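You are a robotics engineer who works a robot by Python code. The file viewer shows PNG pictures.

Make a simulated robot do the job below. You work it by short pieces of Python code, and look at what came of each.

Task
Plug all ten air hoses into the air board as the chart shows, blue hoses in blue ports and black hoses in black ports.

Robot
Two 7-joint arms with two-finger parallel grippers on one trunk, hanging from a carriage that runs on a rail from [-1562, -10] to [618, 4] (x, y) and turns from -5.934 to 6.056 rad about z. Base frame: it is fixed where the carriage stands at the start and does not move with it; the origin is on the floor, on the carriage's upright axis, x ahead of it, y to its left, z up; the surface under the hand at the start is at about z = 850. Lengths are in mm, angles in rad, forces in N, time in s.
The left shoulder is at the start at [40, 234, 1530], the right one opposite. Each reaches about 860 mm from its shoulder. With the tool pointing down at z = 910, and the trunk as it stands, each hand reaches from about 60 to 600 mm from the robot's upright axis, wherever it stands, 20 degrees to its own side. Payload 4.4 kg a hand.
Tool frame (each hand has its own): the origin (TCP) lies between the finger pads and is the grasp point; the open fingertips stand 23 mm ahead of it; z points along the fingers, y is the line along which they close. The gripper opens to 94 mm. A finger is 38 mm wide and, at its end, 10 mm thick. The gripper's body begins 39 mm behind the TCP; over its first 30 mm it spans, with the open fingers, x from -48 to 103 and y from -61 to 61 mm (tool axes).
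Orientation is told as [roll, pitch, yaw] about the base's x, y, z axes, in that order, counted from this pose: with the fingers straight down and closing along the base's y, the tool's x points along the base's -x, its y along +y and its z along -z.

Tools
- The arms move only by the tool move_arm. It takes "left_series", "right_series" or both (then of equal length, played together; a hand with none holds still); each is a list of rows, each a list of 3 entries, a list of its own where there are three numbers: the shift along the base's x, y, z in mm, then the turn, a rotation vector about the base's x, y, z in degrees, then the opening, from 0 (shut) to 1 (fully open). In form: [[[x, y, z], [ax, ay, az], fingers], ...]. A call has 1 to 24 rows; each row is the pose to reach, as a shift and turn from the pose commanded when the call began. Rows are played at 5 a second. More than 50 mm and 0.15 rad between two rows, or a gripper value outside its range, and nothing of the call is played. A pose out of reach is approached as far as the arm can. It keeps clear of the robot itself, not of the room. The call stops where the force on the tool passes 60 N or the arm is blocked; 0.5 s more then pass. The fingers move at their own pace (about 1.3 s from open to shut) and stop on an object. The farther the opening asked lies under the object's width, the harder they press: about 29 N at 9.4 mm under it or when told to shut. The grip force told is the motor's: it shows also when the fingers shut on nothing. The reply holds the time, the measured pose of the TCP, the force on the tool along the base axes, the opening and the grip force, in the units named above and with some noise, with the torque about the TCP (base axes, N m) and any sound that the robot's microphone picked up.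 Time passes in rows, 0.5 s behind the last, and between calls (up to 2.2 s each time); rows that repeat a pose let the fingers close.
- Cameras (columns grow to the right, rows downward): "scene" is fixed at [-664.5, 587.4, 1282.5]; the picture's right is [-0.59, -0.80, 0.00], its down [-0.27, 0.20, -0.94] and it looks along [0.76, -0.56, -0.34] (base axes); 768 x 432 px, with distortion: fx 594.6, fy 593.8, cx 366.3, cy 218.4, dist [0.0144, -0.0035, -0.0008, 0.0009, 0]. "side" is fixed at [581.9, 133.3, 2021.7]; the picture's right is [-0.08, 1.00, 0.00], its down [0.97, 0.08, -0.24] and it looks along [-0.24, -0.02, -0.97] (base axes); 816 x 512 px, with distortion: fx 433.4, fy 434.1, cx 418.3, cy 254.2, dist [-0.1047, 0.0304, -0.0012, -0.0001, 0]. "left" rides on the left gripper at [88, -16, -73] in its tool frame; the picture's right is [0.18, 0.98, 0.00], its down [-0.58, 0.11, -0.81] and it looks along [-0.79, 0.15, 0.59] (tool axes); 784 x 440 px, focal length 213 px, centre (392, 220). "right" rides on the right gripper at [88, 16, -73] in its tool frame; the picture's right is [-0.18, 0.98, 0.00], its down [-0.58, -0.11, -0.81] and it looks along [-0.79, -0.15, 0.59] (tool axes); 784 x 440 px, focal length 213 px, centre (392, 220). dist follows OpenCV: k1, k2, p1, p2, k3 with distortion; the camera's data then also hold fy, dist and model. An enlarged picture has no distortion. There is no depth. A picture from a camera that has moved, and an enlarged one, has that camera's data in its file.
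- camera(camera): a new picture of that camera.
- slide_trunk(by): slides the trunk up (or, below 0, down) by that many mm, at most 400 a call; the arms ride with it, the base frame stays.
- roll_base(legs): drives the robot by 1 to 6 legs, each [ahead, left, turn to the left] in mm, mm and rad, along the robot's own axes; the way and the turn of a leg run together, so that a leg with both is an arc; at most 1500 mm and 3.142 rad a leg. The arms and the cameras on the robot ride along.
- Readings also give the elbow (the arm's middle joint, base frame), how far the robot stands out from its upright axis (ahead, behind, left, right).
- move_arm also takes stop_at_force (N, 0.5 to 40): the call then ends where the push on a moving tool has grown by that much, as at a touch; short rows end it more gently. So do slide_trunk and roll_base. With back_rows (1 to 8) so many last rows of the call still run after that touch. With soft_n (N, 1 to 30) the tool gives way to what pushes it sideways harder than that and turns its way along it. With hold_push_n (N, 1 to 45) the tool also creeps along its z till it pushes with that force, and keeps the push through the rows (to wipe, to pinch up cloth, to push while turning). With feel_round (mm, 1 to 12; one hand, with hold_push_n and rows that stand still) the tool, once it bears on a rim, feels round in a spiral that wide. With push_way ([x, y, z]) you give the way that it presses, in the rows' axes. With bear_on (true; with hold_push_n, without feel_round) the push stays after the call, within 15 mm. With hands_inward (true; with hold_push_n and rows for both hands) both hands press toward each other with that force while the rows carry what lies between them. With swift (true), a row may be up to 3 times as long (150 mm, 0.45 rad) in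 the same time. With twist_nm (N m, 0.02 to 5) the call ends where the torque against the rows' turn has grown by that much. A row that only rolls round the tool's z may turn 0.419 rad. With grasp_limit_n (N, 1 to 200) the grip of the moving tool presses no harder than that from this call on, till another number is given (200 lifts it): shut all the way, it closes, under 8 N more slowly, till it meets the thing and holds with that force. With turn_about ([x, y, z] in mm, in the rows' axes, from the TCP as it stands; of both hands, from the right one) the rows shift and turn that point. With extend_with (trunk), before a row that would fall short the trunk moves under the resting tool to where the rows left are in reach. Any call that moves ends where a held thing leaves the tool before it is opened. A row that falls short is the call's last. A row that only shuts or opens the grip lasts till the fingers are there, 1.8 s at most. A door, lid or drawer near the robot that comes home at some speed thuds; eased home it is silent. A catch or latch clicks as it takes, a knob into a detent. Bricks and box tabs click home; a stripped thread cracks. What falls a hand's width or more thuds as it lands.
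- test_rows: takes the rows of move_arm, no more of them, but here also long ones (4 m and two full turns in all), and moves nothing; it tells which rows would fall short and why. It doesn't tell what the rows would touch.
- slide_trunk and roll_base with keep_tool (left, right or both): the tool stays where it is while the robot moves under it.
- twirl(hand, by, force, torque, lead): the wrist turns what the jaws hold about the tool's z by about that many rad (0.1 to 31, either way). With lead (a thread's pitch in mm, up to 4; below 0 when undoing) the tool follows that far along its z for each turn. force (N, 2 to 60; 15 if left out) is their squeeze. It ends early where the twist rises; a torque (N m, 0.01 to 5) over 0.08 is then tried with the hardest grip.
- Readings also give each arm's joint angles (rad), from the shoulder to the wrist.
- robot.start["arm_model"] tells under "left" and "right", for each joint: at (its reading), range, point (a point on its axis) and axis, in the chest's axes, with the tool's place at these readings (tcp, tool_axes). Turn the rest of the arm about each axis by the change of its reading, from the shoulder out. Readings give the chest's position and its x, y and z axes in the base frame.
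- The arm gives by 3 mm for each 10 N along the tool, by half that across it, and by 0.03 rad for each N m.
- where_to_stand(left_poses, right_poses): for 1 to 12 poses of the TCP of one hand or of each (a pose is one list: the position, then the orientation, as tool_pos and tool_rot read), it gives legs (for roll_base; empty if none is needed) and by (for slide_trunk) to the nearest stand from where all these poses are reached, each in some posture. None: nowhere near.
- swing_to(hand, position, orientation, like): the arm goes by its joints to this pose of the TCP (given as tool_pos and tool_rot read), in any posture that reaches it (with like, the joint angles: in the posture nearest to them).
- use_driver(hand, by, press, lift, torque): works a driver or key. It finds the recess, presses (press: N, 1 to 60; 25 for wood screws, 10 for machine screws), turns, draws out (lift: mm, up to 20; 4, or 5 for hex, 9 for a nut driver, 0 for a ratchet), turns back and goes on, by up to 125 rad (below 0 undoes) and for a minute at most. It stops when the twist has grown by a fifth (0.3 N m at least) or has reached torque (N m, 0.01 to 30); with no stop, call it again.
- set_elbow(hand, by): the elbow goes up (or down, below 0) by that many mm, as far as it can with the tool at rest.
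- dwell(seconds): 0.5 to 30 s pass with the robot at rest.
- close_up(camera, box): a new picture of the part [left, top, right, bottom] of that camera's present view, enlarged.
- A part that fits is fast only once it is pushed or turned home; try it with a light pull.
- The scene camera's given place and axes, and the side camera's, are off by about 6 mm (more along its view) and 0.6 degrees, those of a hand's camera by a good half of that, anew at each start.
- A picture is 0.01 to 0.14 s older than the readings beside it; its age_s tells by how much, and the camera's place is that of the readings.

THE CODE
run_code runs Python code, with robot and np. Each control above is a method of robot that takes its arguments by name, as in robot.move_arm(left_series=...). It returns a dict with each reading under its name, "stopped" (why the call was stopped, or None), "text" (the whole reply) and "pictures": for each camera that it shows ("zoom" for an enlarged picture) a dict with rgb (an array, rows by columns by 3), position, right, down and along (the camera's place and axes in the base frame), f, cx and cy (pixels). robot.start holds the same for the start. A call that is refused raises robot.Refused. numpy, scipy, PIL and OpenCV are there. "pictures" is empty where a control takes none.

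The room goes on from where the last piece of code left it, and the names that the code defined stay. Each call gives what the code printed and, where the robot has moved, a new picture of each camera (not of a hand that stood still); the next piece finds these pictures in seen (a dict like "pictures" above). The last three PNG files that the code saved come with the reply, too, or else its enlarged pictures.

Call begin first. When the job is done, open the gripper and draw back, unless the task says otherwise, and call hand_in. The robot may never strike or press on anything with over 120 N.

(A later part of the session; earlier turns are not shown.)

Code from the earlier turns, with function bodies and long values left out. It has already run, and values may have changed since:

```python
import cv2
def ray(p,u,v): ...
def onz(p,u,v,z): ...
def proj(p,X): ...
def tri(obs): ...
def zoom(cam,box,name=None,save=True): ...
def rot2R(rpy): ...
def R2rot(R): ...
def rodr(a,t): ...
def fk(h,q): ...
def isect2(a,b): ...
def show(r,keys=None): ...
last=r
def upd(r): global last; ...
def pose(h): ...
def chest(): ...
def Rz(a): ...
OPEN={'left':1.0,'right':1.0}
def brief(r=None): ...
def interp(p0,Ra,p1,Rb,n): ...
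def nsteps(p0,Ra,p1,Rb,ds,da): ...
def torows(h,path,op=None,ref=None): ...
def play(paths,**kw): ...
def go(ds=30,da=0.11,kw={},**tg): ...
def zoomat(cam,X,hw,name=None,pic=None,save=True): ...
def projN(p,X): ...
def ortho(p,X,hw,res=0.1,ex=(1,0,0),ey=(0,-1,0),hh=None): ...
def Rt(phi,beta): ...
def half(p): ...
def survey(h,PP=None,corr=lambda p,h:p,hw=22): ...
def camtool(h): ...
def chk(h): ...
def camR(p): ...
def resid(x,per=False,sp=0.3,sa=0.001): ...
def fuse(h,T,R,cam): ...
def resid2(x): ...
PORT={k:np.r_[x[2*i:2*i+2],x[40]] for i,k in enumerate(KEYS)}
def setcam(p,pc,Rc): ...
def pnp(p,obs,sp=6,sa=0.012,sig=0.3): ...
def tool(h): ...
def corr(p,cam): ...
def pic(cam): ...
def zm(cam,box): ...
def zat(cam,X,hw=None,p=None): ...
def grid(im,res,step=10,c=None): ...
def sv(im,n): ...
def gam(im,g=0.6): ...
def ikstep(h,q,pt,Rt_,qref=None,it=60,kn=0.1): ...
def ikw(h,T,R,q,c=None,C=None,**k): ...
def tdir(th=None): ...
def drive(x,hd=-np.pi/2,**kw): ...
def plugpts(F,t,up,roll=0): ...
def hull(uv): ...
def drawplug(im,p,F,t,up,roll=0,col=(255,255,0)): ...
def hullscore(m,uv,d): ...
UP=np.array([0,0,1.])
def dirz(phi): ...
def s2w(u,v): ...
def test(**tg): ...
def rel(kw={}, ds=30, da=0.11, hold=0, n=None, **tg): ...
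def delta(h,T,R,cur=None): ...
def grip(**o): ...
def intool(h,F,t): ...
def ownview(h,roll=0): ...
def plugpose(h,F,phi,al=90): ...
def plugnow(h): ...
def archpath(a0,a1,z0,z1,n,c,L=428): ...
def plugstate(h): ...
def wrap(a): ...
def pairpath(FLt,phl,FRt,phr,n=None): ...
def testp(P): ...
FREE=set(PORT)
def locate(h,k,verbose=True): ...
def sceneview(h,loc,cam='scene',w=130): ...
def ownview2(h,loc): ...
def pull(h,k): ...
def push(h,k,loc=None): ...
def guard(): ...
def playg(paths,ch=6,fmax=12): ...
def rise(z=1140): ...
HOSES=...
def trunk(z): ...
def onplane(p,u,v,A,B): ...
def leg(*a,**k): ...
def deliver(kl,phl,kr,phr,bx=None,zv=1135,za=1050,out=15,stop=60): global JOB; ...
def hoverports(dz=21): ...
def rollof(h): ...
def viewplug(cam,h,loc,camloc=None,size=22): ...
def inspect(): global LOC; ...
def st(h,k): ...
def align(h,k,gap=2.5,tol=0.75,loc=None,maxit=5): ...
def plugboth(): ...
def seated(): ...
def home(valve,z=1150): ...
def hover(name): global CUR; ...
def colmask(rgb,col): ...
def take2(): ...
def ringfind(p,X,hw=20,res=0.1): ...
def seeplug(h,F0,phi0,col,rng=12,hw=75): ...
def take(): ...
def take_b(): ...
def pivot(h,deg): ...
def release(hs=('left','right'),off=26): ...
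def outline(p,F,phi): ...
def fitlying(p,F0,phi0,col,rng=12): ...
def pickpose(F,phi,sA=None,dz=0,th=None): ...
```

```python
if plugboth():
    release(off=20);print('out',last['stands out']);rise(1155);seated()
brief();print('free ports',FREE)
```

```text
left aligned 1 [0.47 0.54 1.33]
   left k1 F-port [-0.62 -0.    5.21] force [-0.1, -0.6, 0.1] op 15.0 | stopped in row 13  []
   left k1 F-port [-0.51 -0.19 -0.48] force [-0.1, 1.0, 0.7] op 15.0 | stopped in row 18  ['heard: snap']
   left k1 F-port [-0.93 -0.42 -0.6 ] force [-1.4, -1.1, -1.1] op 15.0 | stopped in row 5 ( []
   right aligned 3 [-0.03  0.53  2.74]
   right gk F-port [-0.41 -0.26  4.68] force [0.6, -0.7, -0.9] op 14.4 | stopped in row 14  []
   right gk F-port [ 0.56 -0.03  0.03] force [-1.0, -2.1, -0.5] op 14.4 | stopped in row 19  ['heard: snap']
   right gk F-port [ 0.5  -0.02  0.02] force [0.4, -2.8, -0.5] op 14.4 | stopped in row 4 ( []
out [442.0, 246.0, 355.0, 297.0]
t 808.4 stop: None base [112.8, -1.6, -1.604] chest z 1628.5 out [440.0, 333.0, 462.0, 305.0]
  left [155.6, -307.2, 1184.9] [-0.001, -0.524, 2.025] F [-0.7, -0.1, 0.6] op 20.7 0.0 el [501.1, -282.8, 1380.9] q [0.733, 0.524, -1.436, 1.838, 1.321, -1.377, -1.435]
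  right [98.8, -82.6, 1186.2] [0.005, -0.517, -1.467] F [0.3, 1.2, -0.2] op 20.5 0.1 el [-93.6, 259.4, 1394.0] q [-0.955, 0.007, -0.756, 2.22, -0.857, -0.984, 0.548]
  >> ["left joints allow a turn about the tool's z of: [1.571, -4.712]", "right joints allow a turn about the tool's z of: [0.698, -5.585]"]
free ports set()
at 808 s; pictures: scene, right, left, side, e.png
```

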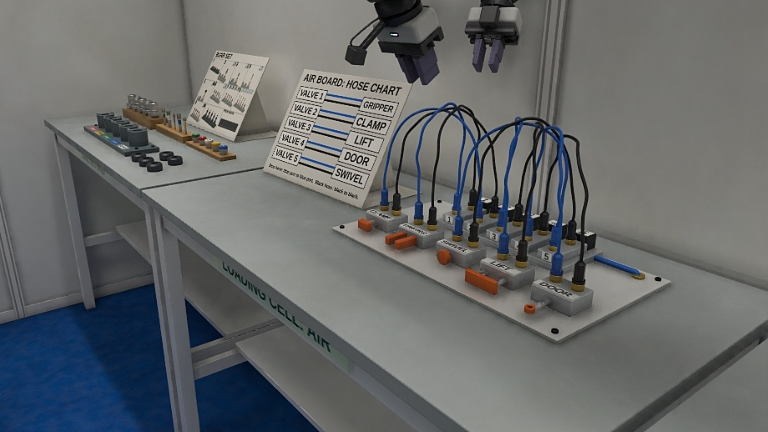

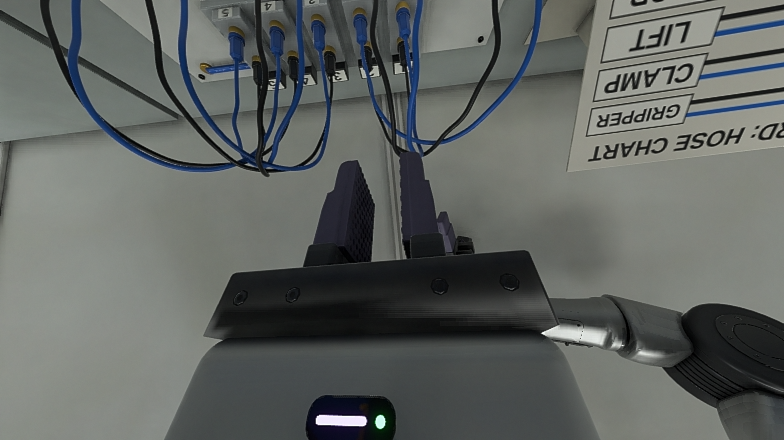

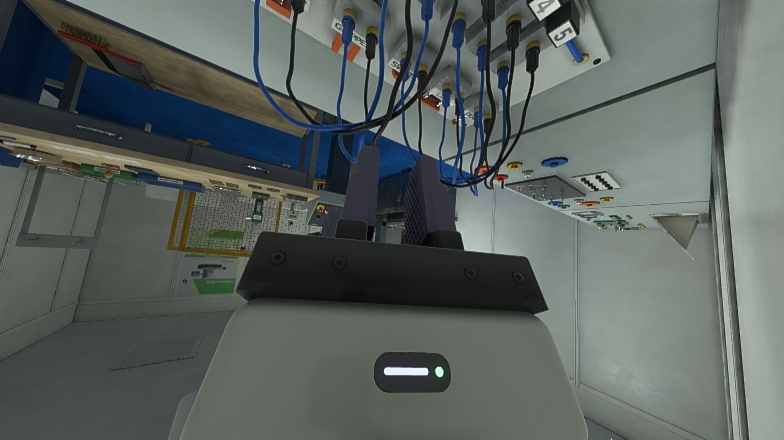

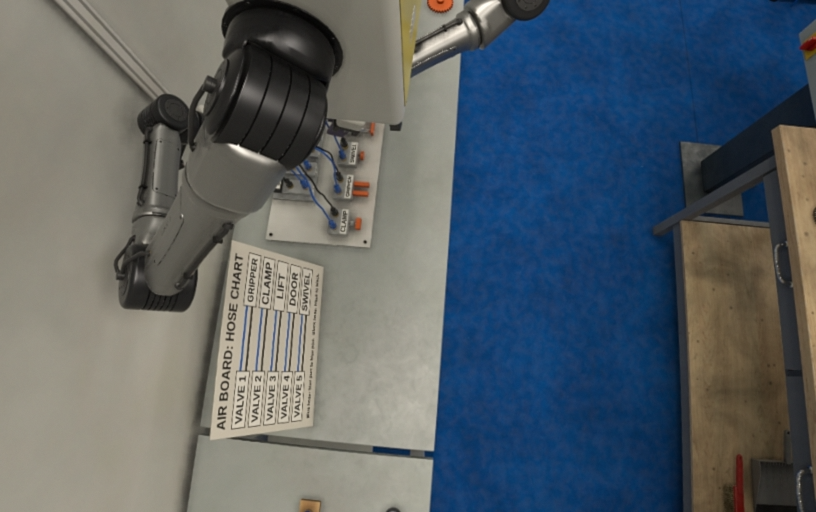

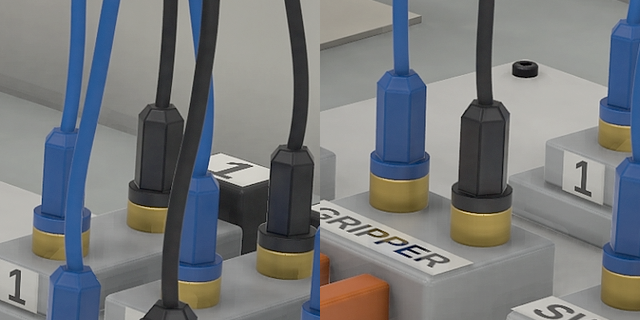

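```python
home('left',z=1155)
OPEN['left']=OPEN['right']=1.0
bx=last['robot x, y, heading'][0]
go(left=([bx+220,190,1090],Rt(0,0)),right=([bx-220,190,1090],Rt(180,0)));grip(left=1,right=1)
upd(robot.dwell(seconds=3));brief()
tiles=[]
for k in['cb','ck','gb','gk','sb','sk','lb','lk','db','dk','b1','k1','b2','k2','b3','k3','b4','k4','b5','k5']:
    p=zat('scene',PORT[k]+[0,0,10]);o=p['position'];d=PORT[k]-o;d[2]=0;d/=np.linalg.norm(d)
    im=gam(ortho(p,PORT[k]+[0,0,9],16,0.22,ex=np.cross(d,UP),ey=(0,0,-1),hh=30),.65).copy()
    cv2.putText(im,k,(3,16),0,0.6,(255,60,60),2);tiles.append(im)
sv(np.vstack([np.hstack(tiles[:10]),np.hstack(tiles[10:])]),'c')
sv(zm('scene',[255,55,685,350])['rgb'],'d');sv(zm('side',[240,40,440,250])['rgb'],'e')
```

```text
t 820.1 stop: None base [112.8, -1.6, -1.604] chest z 1628.7 out [275.0, 262.0, 555.0, 573.0]
  left [330.1, 188.7, 1090.2] [0.001, 0.002, 3.138] F [0.3, 0.3, -0.2] op 94.0 0.0 el [595.4, 165.8, 1442.8] q [-0.923, 0.773, -1.093, 1.958, -0.648, -1.025, 0.01]
  right [-109.0, 190.3, 1087.7] [0.004, -0.001, 0.002] F [0.7, 0.4, 0.2] op 94.1 0.0 el [-382.4, 153.7, 1428.1] q [-0.757, 0.857, -1.279, 1.977, -0.6, -1.072, 0.066]
at 820 s; pictures: scene, right, left, side, c.png, d.png, e.png
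```

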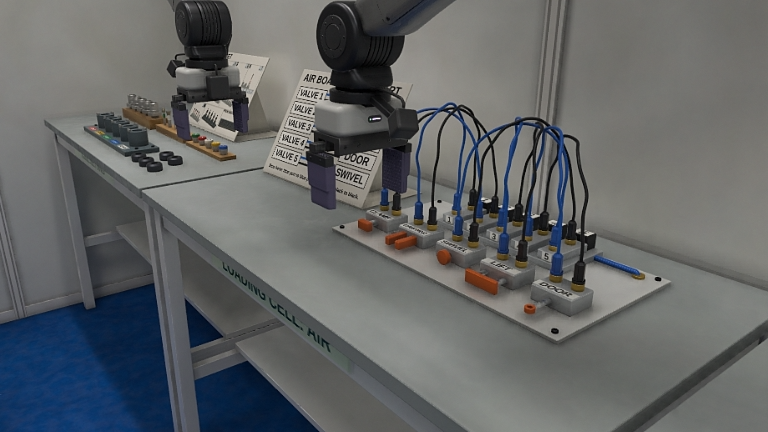

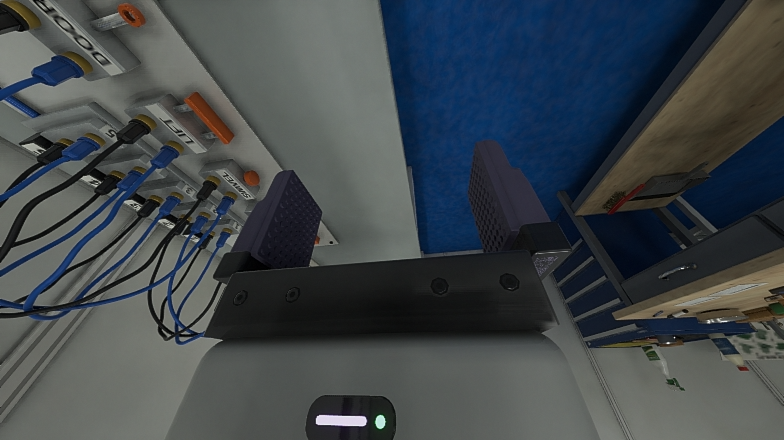

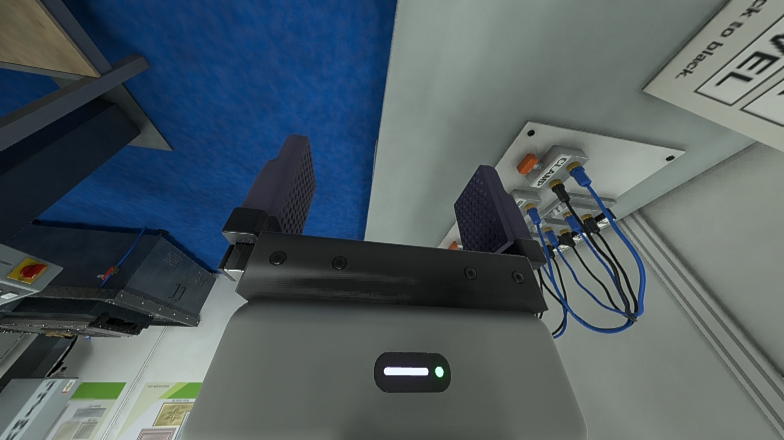

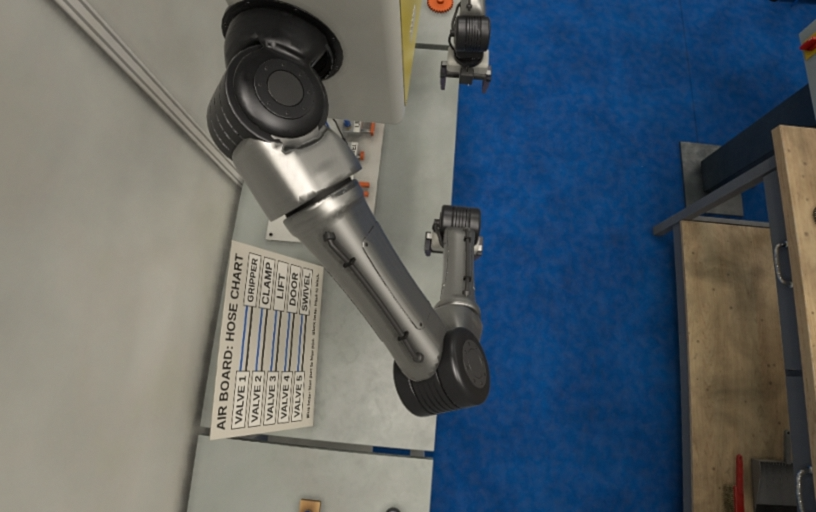

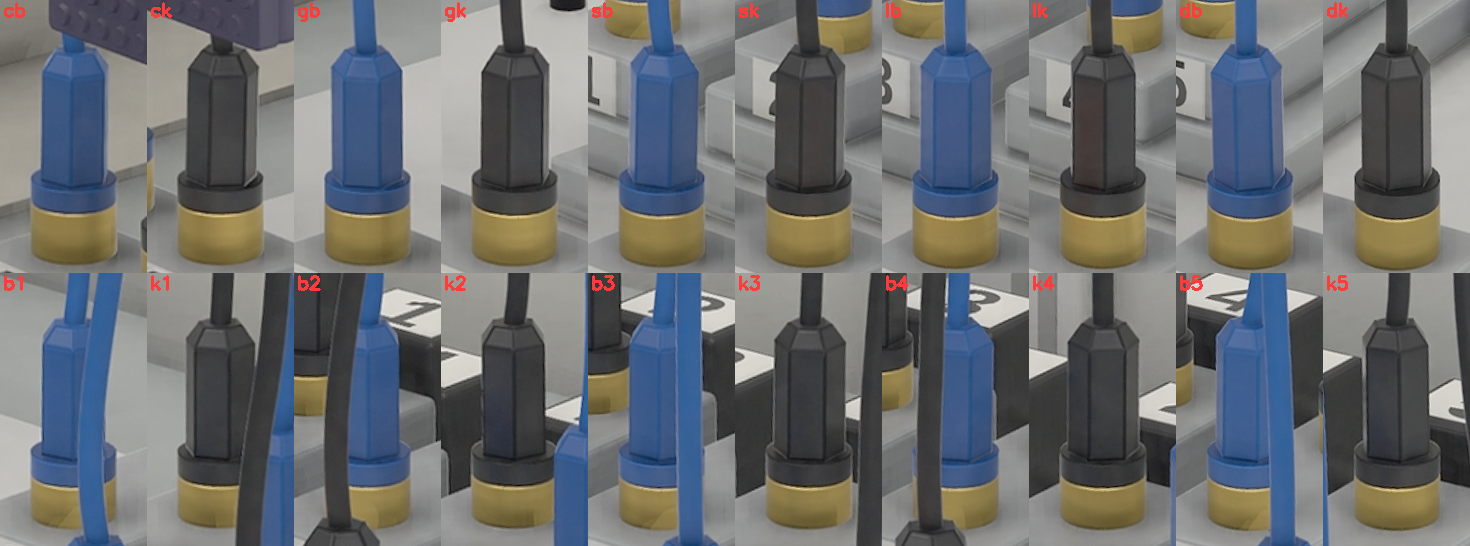

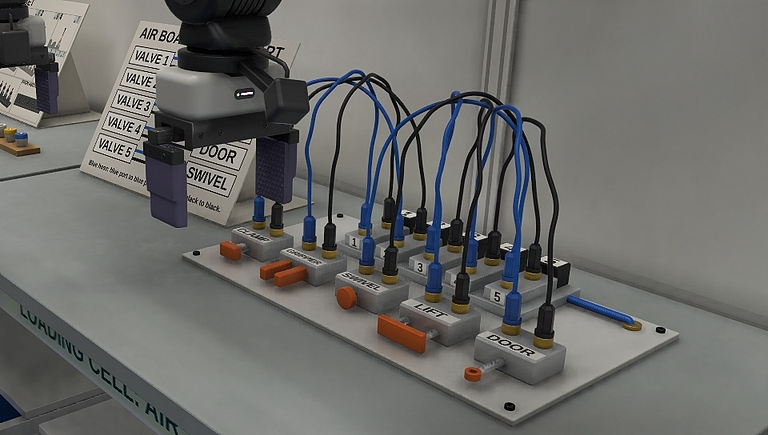

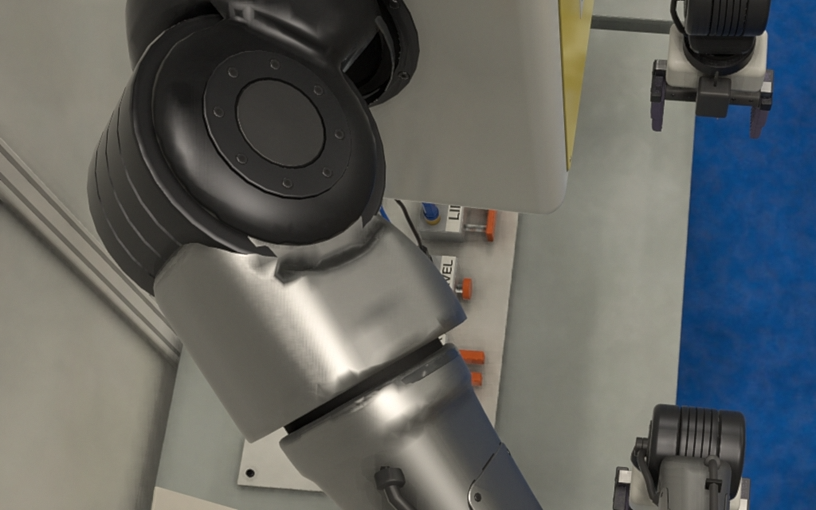

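Request:
hand_in()

```text
Handed in.
```

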